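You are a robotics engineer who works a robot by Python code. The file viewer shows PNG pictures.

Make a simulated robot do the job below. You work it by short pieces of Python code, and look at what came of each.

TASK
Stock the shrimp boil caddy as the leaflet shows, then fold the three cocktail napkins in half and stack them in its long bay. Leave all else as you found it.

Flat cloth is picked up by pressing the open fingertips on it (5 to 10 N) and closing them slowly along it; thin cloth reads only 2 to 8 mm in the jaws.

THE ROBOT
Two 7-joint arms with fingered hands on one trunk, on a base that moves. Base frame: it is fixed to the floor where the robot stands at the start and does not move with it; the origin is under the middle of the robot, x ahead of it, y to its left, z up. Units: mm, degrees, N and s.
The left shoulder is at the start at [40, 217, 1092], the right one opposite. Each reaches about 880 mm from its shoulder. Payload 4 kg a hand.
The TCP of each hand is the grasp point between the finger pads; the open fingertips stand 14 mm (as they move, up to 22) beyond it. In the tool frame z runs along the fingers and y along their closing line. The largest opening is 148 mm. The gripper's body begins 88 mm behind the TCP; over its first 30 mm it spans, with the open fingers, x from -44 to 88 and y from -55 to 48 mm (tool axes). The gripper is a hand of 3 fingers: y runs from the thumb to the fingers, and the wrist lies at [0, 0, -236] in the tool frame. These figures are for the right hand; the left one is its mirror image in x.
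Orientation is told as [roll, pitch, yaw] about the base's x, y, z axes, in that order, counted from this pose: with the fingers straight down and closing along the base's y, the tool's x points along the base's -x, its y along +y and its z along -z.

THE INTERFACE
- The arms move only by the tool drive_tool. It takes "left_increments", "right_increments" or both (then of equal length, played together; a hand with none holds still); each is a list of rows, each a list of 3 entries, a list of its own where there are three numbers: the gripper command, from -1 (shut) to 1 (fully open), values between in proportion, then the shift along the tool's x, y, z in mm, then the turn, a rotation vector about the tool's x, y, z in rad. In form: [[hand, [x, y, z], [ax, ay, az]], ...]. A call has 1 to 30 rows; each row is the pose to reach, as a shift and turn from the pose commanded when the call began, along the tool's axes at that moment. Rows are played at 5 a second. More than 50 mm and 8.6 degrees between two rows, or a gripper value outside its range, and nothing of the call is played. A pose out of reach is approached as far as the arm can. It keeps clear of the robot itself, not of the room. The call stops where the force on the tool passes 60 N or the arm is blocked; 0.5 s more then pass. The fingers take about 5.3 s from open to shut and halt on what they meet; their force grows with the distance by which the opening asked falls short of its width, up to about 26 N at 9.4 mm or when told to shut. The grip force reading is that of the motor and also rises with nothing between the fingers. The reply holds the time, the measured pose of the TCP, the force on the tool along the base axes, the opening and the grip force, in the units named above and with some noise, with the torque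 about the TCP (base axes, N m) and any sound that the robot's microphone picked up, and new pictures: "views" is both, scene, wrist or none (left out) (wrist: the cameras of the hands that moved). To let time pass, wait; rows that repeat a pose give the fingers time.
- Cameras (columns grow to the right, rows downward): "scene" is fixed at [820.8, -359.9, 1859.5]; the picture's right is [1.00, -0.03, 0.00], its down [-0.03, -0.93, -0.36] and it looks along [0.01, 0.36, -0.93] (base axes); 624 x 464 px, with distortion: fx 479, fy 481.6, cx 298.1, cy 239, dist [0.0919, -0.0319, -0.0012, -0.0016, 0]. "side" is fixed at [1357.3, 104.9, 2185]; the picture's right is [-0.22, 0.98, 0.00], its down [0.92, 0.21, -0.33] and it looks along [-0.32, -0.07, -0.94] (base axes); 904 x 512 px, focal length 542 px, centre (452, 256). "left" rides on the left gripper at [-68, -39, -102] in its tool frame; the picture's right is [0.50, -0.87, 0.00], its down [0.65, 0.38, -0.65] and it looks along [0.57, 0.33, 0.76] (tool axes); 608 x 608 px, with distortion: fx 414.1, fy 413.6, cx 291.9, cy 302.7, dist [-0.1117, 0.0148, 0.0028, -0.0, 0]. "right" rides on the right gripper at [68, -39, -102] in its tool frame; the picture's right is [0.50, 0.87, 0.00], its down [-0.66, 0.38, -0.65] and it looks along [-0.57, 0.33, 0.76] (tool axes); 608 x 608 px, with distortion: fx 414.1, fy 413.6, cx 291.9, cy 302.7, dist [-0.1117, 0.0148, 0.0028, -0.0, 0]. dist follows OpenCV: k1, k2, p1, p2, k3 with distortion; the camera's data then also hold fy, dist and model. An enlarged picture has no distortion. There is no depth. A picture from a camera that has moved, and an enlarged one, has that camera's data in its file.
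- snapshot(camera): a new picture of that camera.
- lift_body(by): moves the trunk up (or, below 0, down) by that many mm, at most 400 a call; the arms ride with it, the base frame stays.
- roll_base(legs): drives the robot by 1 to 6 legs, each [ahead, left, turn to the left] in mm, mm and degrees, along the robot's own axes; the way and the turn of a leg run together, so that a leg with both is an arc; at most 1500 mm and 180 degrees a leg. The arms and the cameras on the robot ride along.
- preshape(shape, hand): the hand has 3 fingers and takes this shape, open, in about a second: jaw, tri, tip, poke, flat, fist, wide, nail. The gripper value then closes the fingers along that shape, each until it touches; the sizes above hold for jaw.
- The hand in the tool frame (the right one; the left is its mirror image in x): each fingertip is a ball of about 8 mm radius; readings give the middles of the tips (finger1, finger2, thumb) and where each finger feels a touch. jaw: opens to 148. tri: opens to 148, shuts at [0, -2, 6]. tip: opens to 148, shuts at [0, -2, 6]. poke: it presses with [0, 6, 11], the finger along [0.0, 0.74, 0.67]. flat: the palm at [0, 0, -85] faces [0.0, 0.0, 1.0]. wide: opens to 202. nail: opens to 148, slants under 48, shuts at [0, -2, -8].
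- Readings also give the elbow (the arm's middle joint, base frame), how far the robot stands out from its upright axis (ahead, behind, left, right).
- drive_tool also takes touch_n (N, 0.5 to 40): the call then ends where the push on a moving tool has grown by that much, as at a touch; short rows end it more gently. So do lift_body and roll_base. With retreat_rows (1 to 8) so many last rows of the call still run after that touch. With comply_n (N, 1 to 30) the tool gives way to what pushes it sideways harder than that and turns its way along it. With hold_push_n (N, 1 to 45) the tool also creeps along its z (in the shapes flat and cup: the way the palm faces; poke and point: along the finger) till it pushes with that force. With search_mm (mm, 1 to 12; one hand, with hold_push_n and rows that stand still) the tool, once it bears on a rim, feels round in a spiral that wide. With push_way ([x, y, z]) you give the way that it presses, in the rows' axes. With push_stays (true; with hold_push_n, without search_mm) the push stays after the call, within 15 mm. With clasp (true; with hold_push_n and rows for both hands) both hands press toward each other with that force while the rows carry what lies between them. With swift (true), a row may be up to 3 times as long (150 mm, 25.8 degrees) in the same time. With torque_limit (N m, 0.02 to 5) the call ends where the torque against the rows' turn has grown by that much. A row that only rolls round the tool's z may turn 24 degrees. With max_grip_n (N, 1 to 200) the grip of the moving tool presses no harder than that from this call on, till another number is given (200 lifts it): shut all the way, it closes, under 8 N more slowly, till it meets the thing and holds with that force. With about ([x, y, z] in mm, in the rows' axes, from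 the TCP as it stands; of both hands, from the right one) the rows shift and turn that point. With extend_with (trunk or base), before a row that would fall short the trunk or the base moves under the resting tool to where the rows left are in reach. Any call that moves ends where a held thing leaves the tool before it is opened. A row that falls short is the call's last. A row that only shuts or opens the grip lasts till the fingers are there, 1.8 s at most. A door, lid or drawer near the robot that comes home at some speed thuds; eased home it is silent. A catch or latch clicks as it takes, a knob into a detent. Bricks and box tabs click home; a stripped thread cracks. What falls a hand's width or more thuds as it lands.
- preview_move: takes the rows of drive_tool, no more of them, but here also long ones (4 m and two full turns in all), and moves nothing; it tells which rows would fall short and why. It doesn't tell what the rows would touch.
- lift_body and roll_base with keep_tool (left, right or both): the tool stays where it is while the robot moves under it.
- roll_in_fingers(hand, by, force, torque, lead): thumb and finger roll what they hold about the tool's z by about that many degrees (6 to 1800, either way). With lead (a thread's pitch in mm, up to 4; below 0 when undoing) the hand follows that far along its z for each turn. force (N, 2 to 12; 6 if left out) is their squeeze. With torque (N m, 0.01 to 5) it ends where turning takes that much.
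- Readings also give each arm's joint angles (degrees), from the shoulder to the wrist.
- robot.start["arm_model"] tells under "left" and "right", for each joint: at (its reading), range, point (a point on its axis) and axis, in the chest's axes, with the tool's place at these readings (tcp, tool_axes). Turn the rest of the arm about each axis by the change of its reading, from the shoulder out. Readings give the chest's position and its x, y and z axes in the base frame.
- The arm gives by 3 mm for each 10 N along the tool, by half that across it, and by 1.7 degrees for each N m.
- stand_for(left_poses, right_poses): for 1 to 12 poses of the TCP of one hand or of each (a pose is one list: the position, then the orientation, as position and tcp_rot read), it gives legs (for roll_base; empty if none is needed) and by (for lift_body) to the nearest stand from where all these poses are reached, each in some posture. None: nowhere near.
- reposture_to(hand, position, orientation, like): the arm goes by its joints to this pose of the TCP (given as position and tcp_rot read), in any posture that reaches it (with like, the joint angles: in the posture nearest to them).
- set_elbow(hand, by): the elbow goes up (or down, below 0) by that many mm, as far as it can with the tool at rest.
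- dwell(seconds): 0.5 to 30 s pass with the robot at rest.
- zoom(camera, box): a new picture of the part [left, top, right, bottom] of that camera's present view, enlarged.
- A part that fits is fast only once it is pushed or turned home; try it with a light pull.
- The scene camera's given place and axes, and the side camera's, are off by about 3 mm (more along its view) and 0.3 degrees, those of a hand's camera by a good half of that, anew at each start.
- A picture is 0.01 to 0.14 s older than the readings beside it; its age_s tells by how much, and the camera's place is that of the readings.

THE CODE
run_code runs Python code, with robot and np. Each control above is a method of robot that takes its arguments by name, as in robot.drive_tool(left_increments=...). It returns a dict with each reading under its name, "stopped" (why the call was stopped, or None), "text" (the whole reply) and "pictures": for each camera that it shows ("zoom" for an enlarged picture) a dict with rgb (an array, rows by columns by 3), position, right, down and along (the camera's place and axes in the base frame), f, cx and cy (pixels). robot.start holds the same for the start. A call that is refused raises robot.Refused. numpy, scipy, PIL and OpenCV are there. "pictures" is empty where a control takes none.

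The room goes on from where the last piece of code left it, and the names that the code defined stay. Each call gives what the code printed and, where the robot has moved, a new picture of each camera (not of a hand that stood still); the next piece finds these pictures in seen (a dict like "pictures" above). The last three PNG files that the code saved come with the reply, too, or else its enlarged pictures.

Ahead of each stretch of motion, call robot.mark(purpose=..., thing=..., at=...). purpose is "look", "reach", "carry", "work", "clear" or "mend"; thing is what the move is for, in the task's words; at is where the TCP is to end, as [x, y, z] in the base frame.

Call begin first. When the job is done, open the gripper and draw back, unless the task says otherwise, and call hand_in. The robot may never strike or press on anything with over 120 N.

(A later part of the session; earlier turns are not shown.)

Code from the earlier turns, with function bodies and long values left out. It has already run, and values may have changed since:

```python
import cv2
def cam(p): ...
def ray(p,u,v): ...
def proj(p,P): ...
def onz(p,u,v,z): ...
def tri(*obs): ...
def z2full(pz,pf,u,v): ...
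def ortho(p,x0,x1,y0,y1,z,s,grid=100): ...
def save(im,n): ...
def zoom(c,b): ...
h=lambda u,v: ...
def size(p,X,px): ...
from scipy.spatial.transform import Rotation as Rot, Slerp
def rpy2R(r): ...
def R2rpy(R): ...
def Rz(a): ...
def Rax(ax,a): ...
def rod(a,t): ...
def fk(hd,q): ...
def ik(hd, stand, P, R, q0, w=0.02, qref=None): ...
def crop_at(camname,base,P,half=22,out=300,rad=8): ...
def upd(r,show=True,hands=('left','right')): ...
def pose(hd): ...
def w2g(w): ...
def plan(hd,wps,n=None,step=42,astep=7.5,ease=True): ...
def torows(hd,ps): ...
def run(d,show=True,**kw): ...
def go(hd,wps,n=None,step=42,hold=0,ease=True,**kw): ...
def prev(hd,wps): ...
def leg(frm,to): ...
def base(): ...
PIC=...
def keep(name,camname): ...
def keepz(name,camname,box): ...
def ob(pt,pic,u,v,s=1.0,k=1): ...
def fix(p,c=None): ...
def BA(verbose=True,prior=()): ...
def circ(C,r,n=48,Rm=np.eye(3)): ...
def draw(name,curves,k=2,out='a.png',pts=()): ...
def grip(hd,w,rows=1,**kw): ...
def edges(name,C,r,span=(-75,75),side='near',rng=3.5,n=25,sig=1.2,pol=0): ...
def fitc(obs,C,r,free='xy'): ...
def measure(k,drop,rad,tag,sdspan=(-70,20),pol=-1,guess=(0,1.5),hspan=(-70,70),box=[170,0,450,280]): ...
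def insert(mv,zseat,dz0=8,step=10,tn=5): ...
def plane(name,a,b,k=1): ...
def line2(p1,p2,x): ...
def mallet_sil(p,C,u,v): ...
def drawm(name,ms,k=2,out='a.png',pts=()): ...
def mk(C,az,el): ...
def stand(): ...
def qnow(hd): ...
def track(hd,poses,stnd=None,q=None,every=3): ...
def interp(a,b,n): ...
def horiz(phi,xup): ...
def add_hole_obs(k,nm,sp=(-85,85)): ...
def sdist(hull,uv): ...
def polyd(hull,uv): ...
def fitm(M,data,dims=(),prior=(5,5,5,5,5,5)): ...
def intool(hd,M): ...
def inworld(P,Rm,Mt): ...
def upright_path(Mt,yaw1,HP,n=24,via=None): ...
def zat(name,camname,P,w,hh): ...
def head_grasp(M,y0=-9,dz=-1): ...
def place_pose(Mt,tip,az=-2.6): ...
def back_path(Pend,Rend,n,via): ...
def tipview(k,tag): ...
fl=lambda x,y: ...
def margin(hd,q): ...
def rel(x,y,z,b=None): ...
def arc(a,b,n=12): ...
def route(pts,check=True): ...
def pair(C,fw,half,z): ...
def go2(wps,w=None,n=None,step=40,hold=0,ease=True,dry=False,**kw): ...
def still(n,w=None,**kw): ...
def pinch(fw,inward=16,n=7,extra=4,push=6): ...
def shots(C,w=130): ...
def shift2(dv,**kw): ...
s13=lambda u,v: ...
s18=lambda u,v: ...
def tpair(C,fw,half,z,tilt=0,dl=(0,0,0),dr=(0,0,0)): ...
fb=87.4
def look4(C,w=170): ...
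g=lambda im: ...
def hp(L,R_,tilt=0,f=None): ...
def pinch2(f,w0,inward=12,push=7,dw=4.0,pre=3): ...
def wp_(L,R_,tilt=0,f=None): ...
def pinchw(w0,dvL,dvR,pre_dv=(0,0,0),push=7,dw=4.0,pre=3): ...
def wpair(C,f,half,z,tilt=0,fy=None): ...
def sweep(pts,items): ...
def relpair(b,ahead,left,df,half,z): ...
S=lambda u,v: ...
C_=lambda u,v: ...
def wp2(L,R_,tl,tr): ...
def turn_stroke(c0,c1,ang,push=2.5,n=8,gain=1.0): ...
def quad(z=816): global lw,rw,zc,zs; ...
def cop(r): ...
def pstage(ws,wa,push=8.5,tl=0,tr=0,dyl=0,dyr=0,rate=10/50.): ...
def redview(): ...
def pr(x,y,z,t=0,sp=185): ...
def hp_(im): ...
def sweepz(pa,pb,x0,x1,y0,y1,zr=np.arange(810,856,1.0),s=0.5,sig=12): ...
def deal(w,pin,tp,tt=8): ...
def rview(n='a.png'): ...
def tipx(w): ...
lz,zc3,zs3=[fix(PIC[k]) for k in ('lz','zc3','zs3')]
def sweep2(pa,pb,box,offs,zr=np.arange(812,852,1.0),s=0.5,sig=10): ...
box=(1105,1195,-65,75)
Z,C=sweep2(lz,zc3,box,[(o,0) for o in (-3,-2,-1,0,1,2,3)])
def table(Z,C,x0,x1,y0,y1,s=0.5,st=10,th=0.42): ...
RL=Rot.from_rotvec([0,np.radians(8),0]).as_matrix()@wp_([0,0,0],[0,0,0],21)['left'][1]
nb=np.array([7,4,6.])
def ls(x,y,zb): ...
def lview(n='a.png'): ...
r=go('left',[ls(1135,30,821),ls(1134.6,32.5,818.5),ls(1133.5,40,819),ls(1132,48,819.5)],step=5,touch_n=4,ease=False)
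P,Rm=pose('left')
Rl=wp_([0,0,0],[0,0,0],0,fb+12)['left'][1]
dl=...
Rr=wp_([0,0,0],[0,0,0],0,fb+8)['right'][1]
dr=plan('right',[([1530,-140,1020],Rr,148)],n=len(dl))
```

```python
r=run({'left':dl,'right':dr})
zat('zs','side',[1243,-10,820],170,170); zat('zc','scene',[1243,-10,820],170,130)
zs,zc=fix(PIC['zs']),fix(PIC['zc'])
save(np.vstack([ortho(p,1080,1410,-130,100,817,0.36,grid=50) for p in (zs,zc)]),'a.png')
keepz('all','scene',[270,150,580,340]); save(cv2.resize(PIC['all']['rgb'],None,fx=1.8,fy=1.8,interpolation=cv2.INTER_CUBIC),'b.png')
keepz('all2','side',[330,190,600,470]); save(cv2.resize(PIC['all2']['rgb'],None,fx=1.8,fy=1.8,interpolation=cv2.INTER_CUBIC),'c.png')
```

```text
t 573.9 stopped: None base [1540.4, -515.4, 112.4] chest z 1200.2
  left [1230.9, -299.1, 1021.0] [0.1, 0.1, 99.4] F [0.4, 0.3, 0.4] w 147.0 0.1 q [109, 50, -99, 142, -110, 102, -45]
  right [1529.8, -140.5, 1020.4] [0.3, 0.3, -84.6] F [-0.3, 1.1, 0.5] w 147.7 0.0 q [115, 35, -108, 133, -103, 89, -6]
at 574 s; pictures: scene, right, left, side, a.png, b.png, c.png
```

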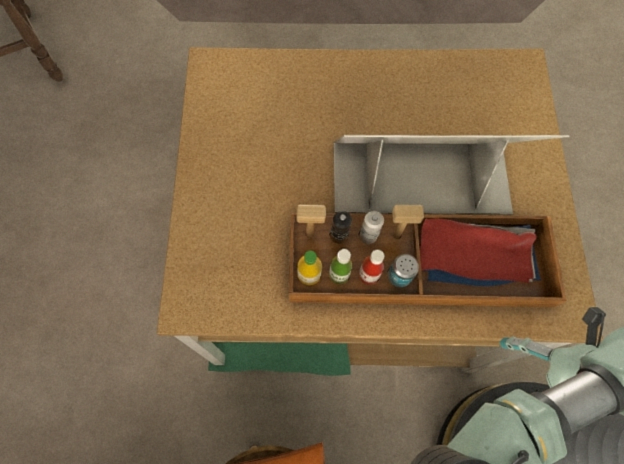

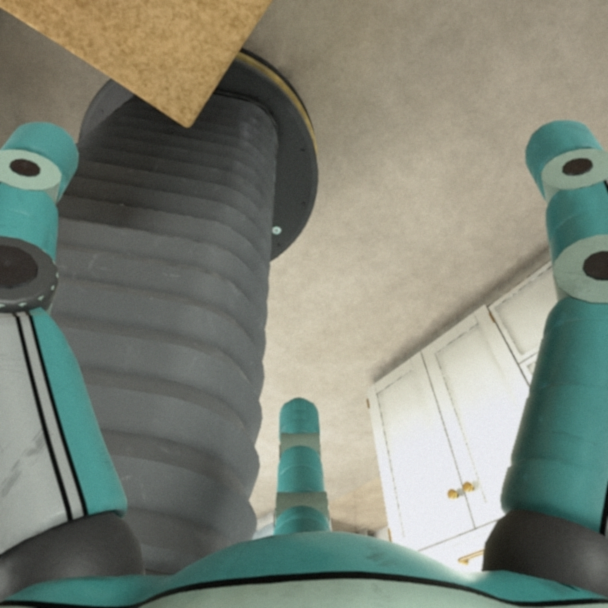

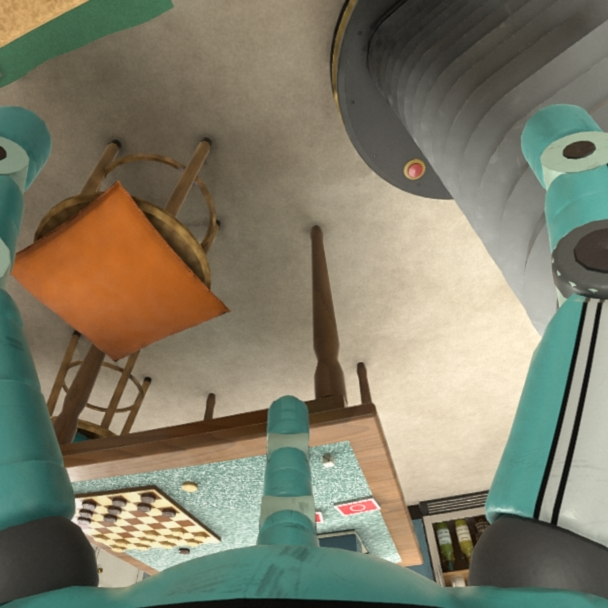

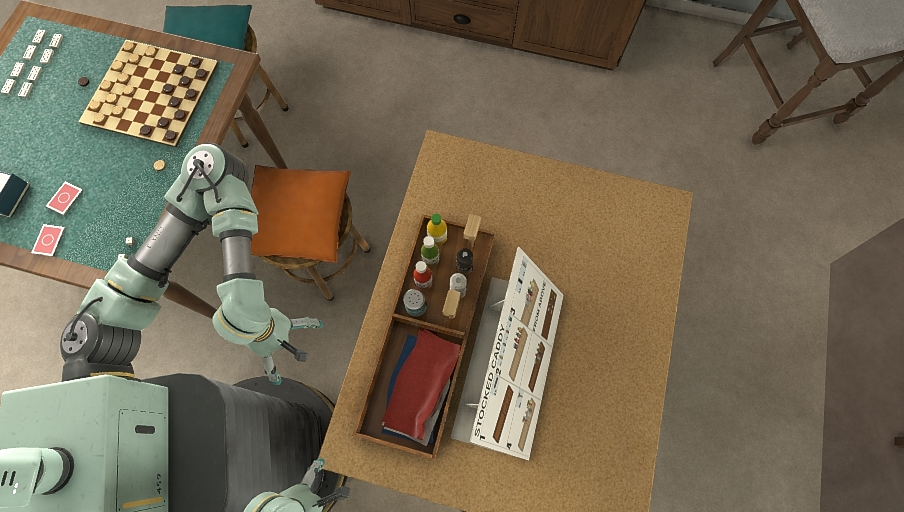

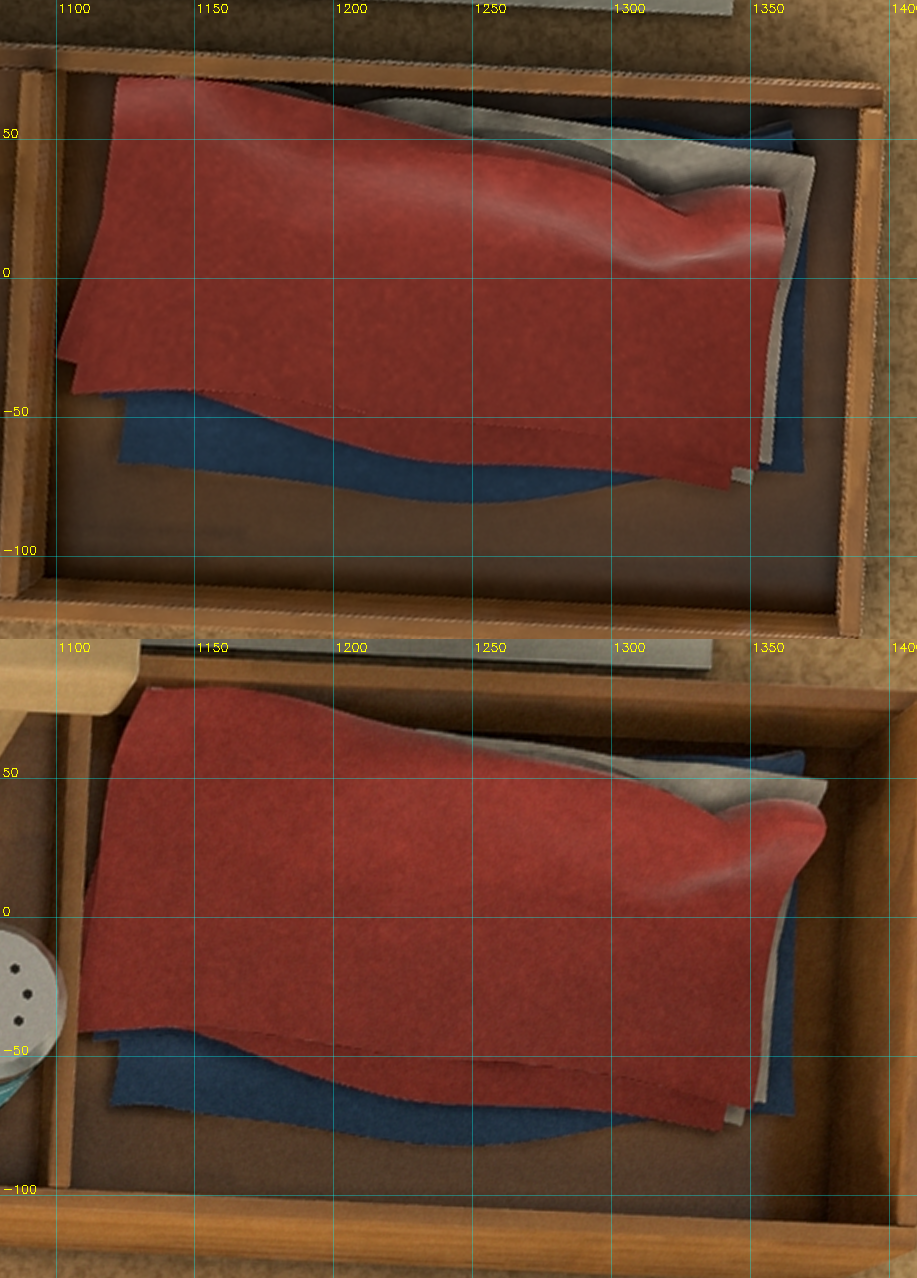

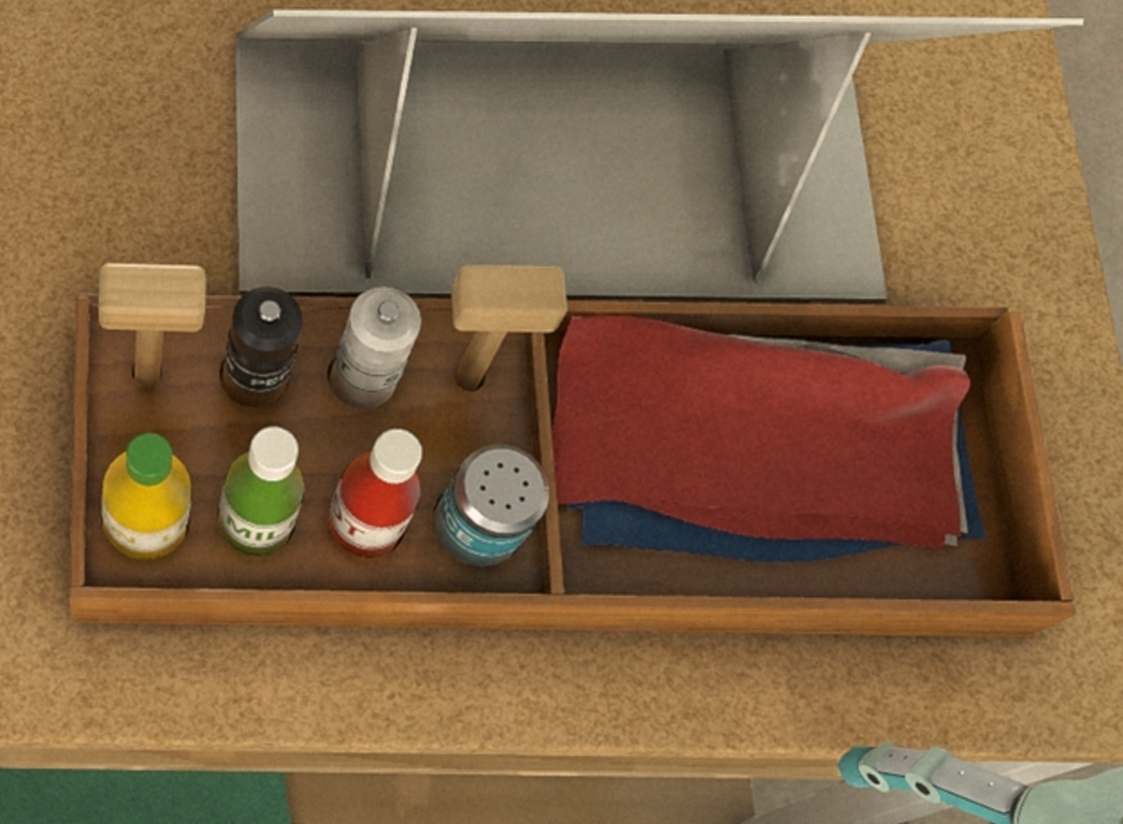

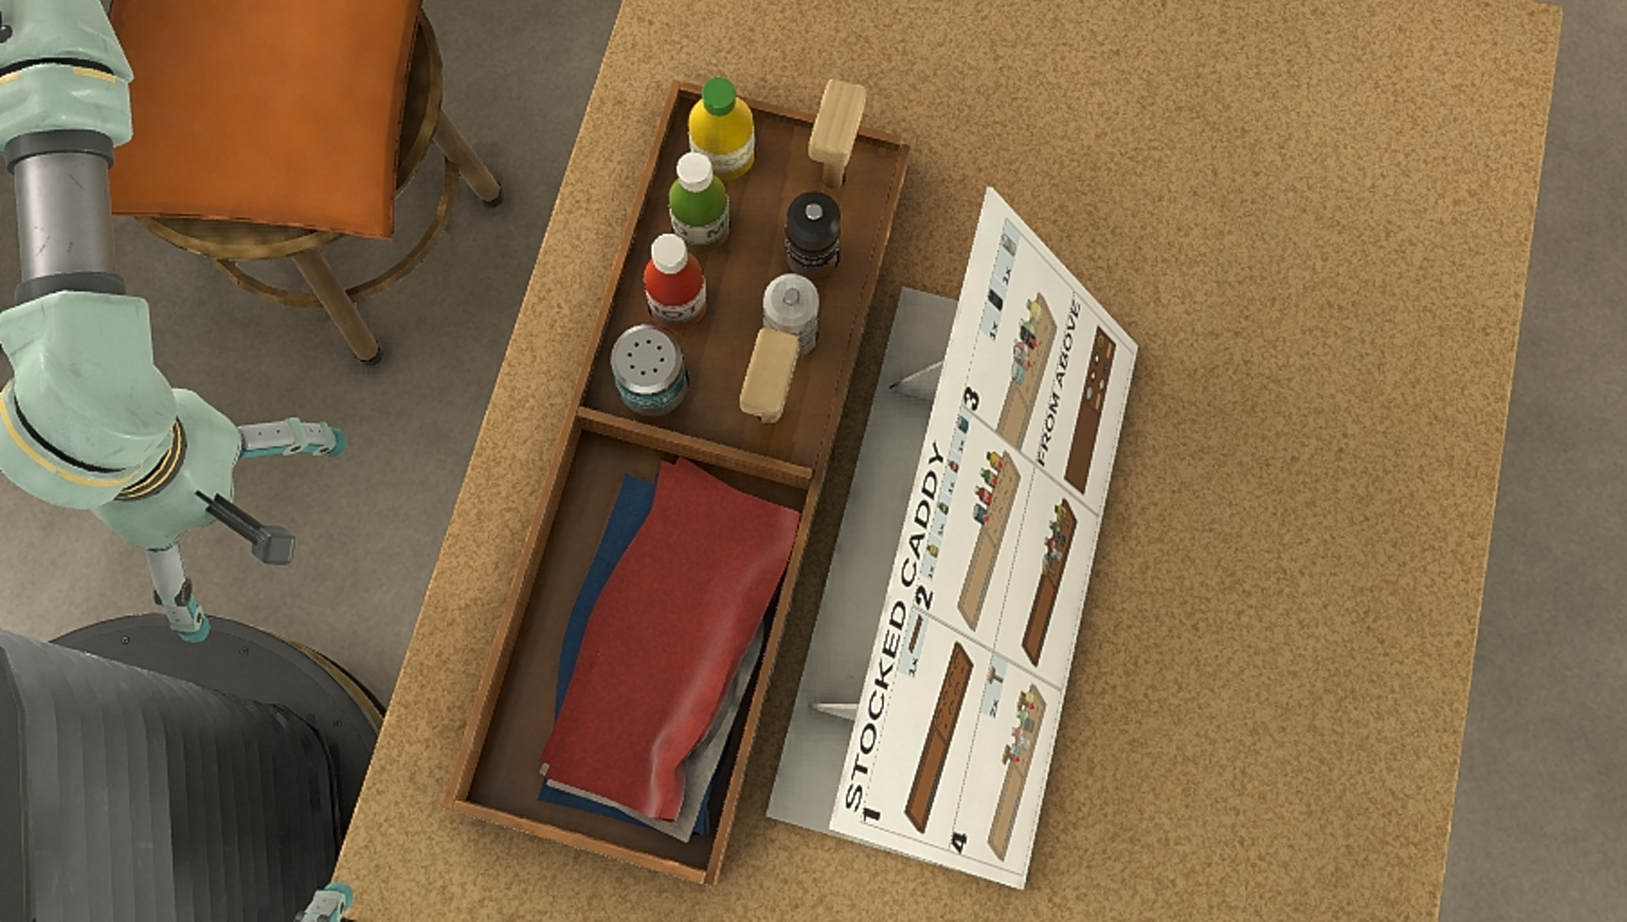

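```python
s0=robot.start['pictures']
a=robot.snapshot(camera='scene')['pictures']['scene']['rgb']; b=robot.snapshot(camera='side')['pictures']['side']['rgb']
save(np.hstack([s0['scene']['rgb'],a]),'a.png'); save(np.vstack([s0['side']['rgb'],b]),'b.png')
```

```text
at 574 s; pictures: a.png, b.png
```

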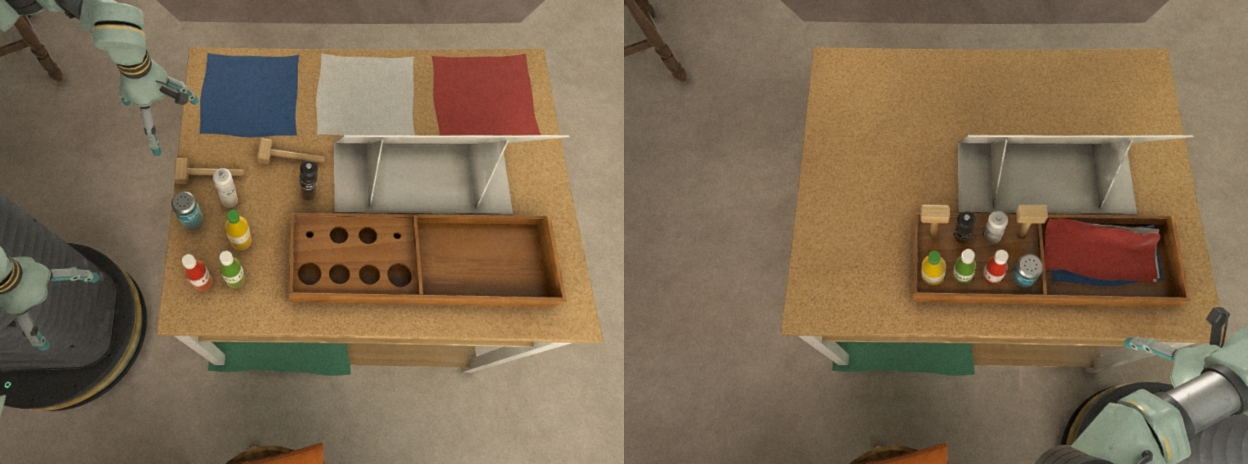

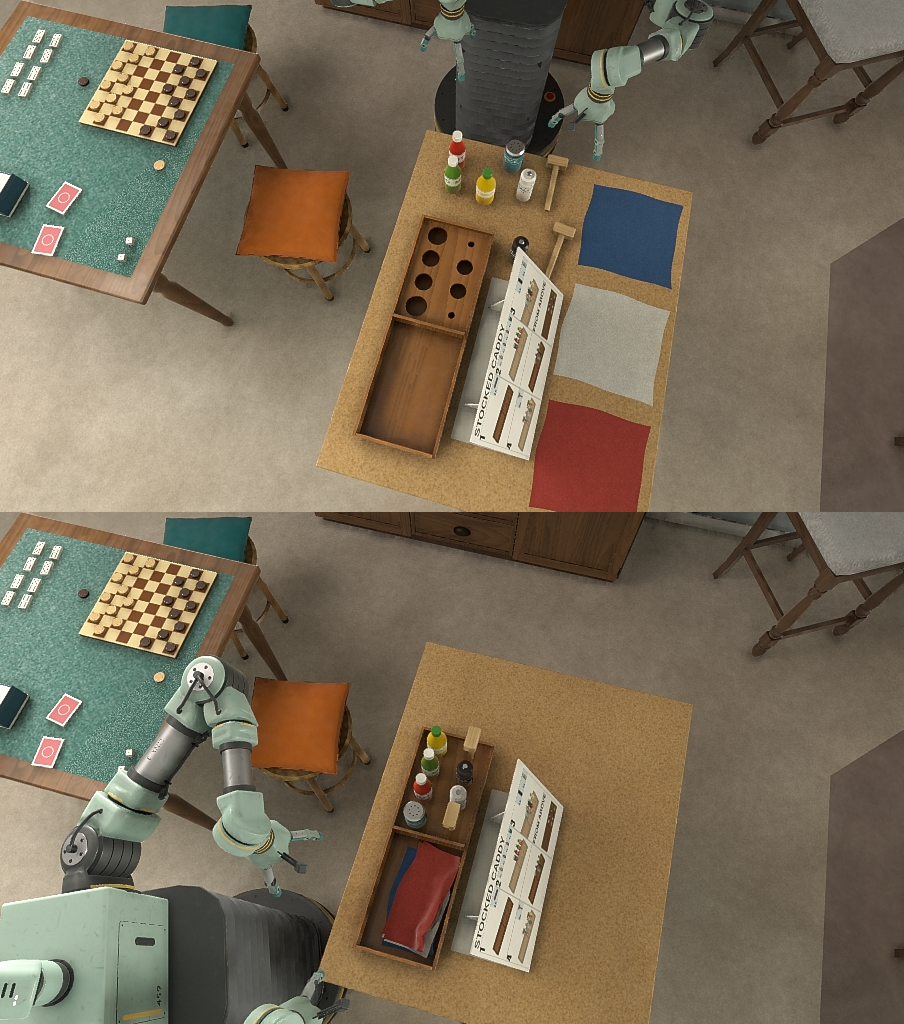

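Request:
hand_in()

```text
Handed in.
```

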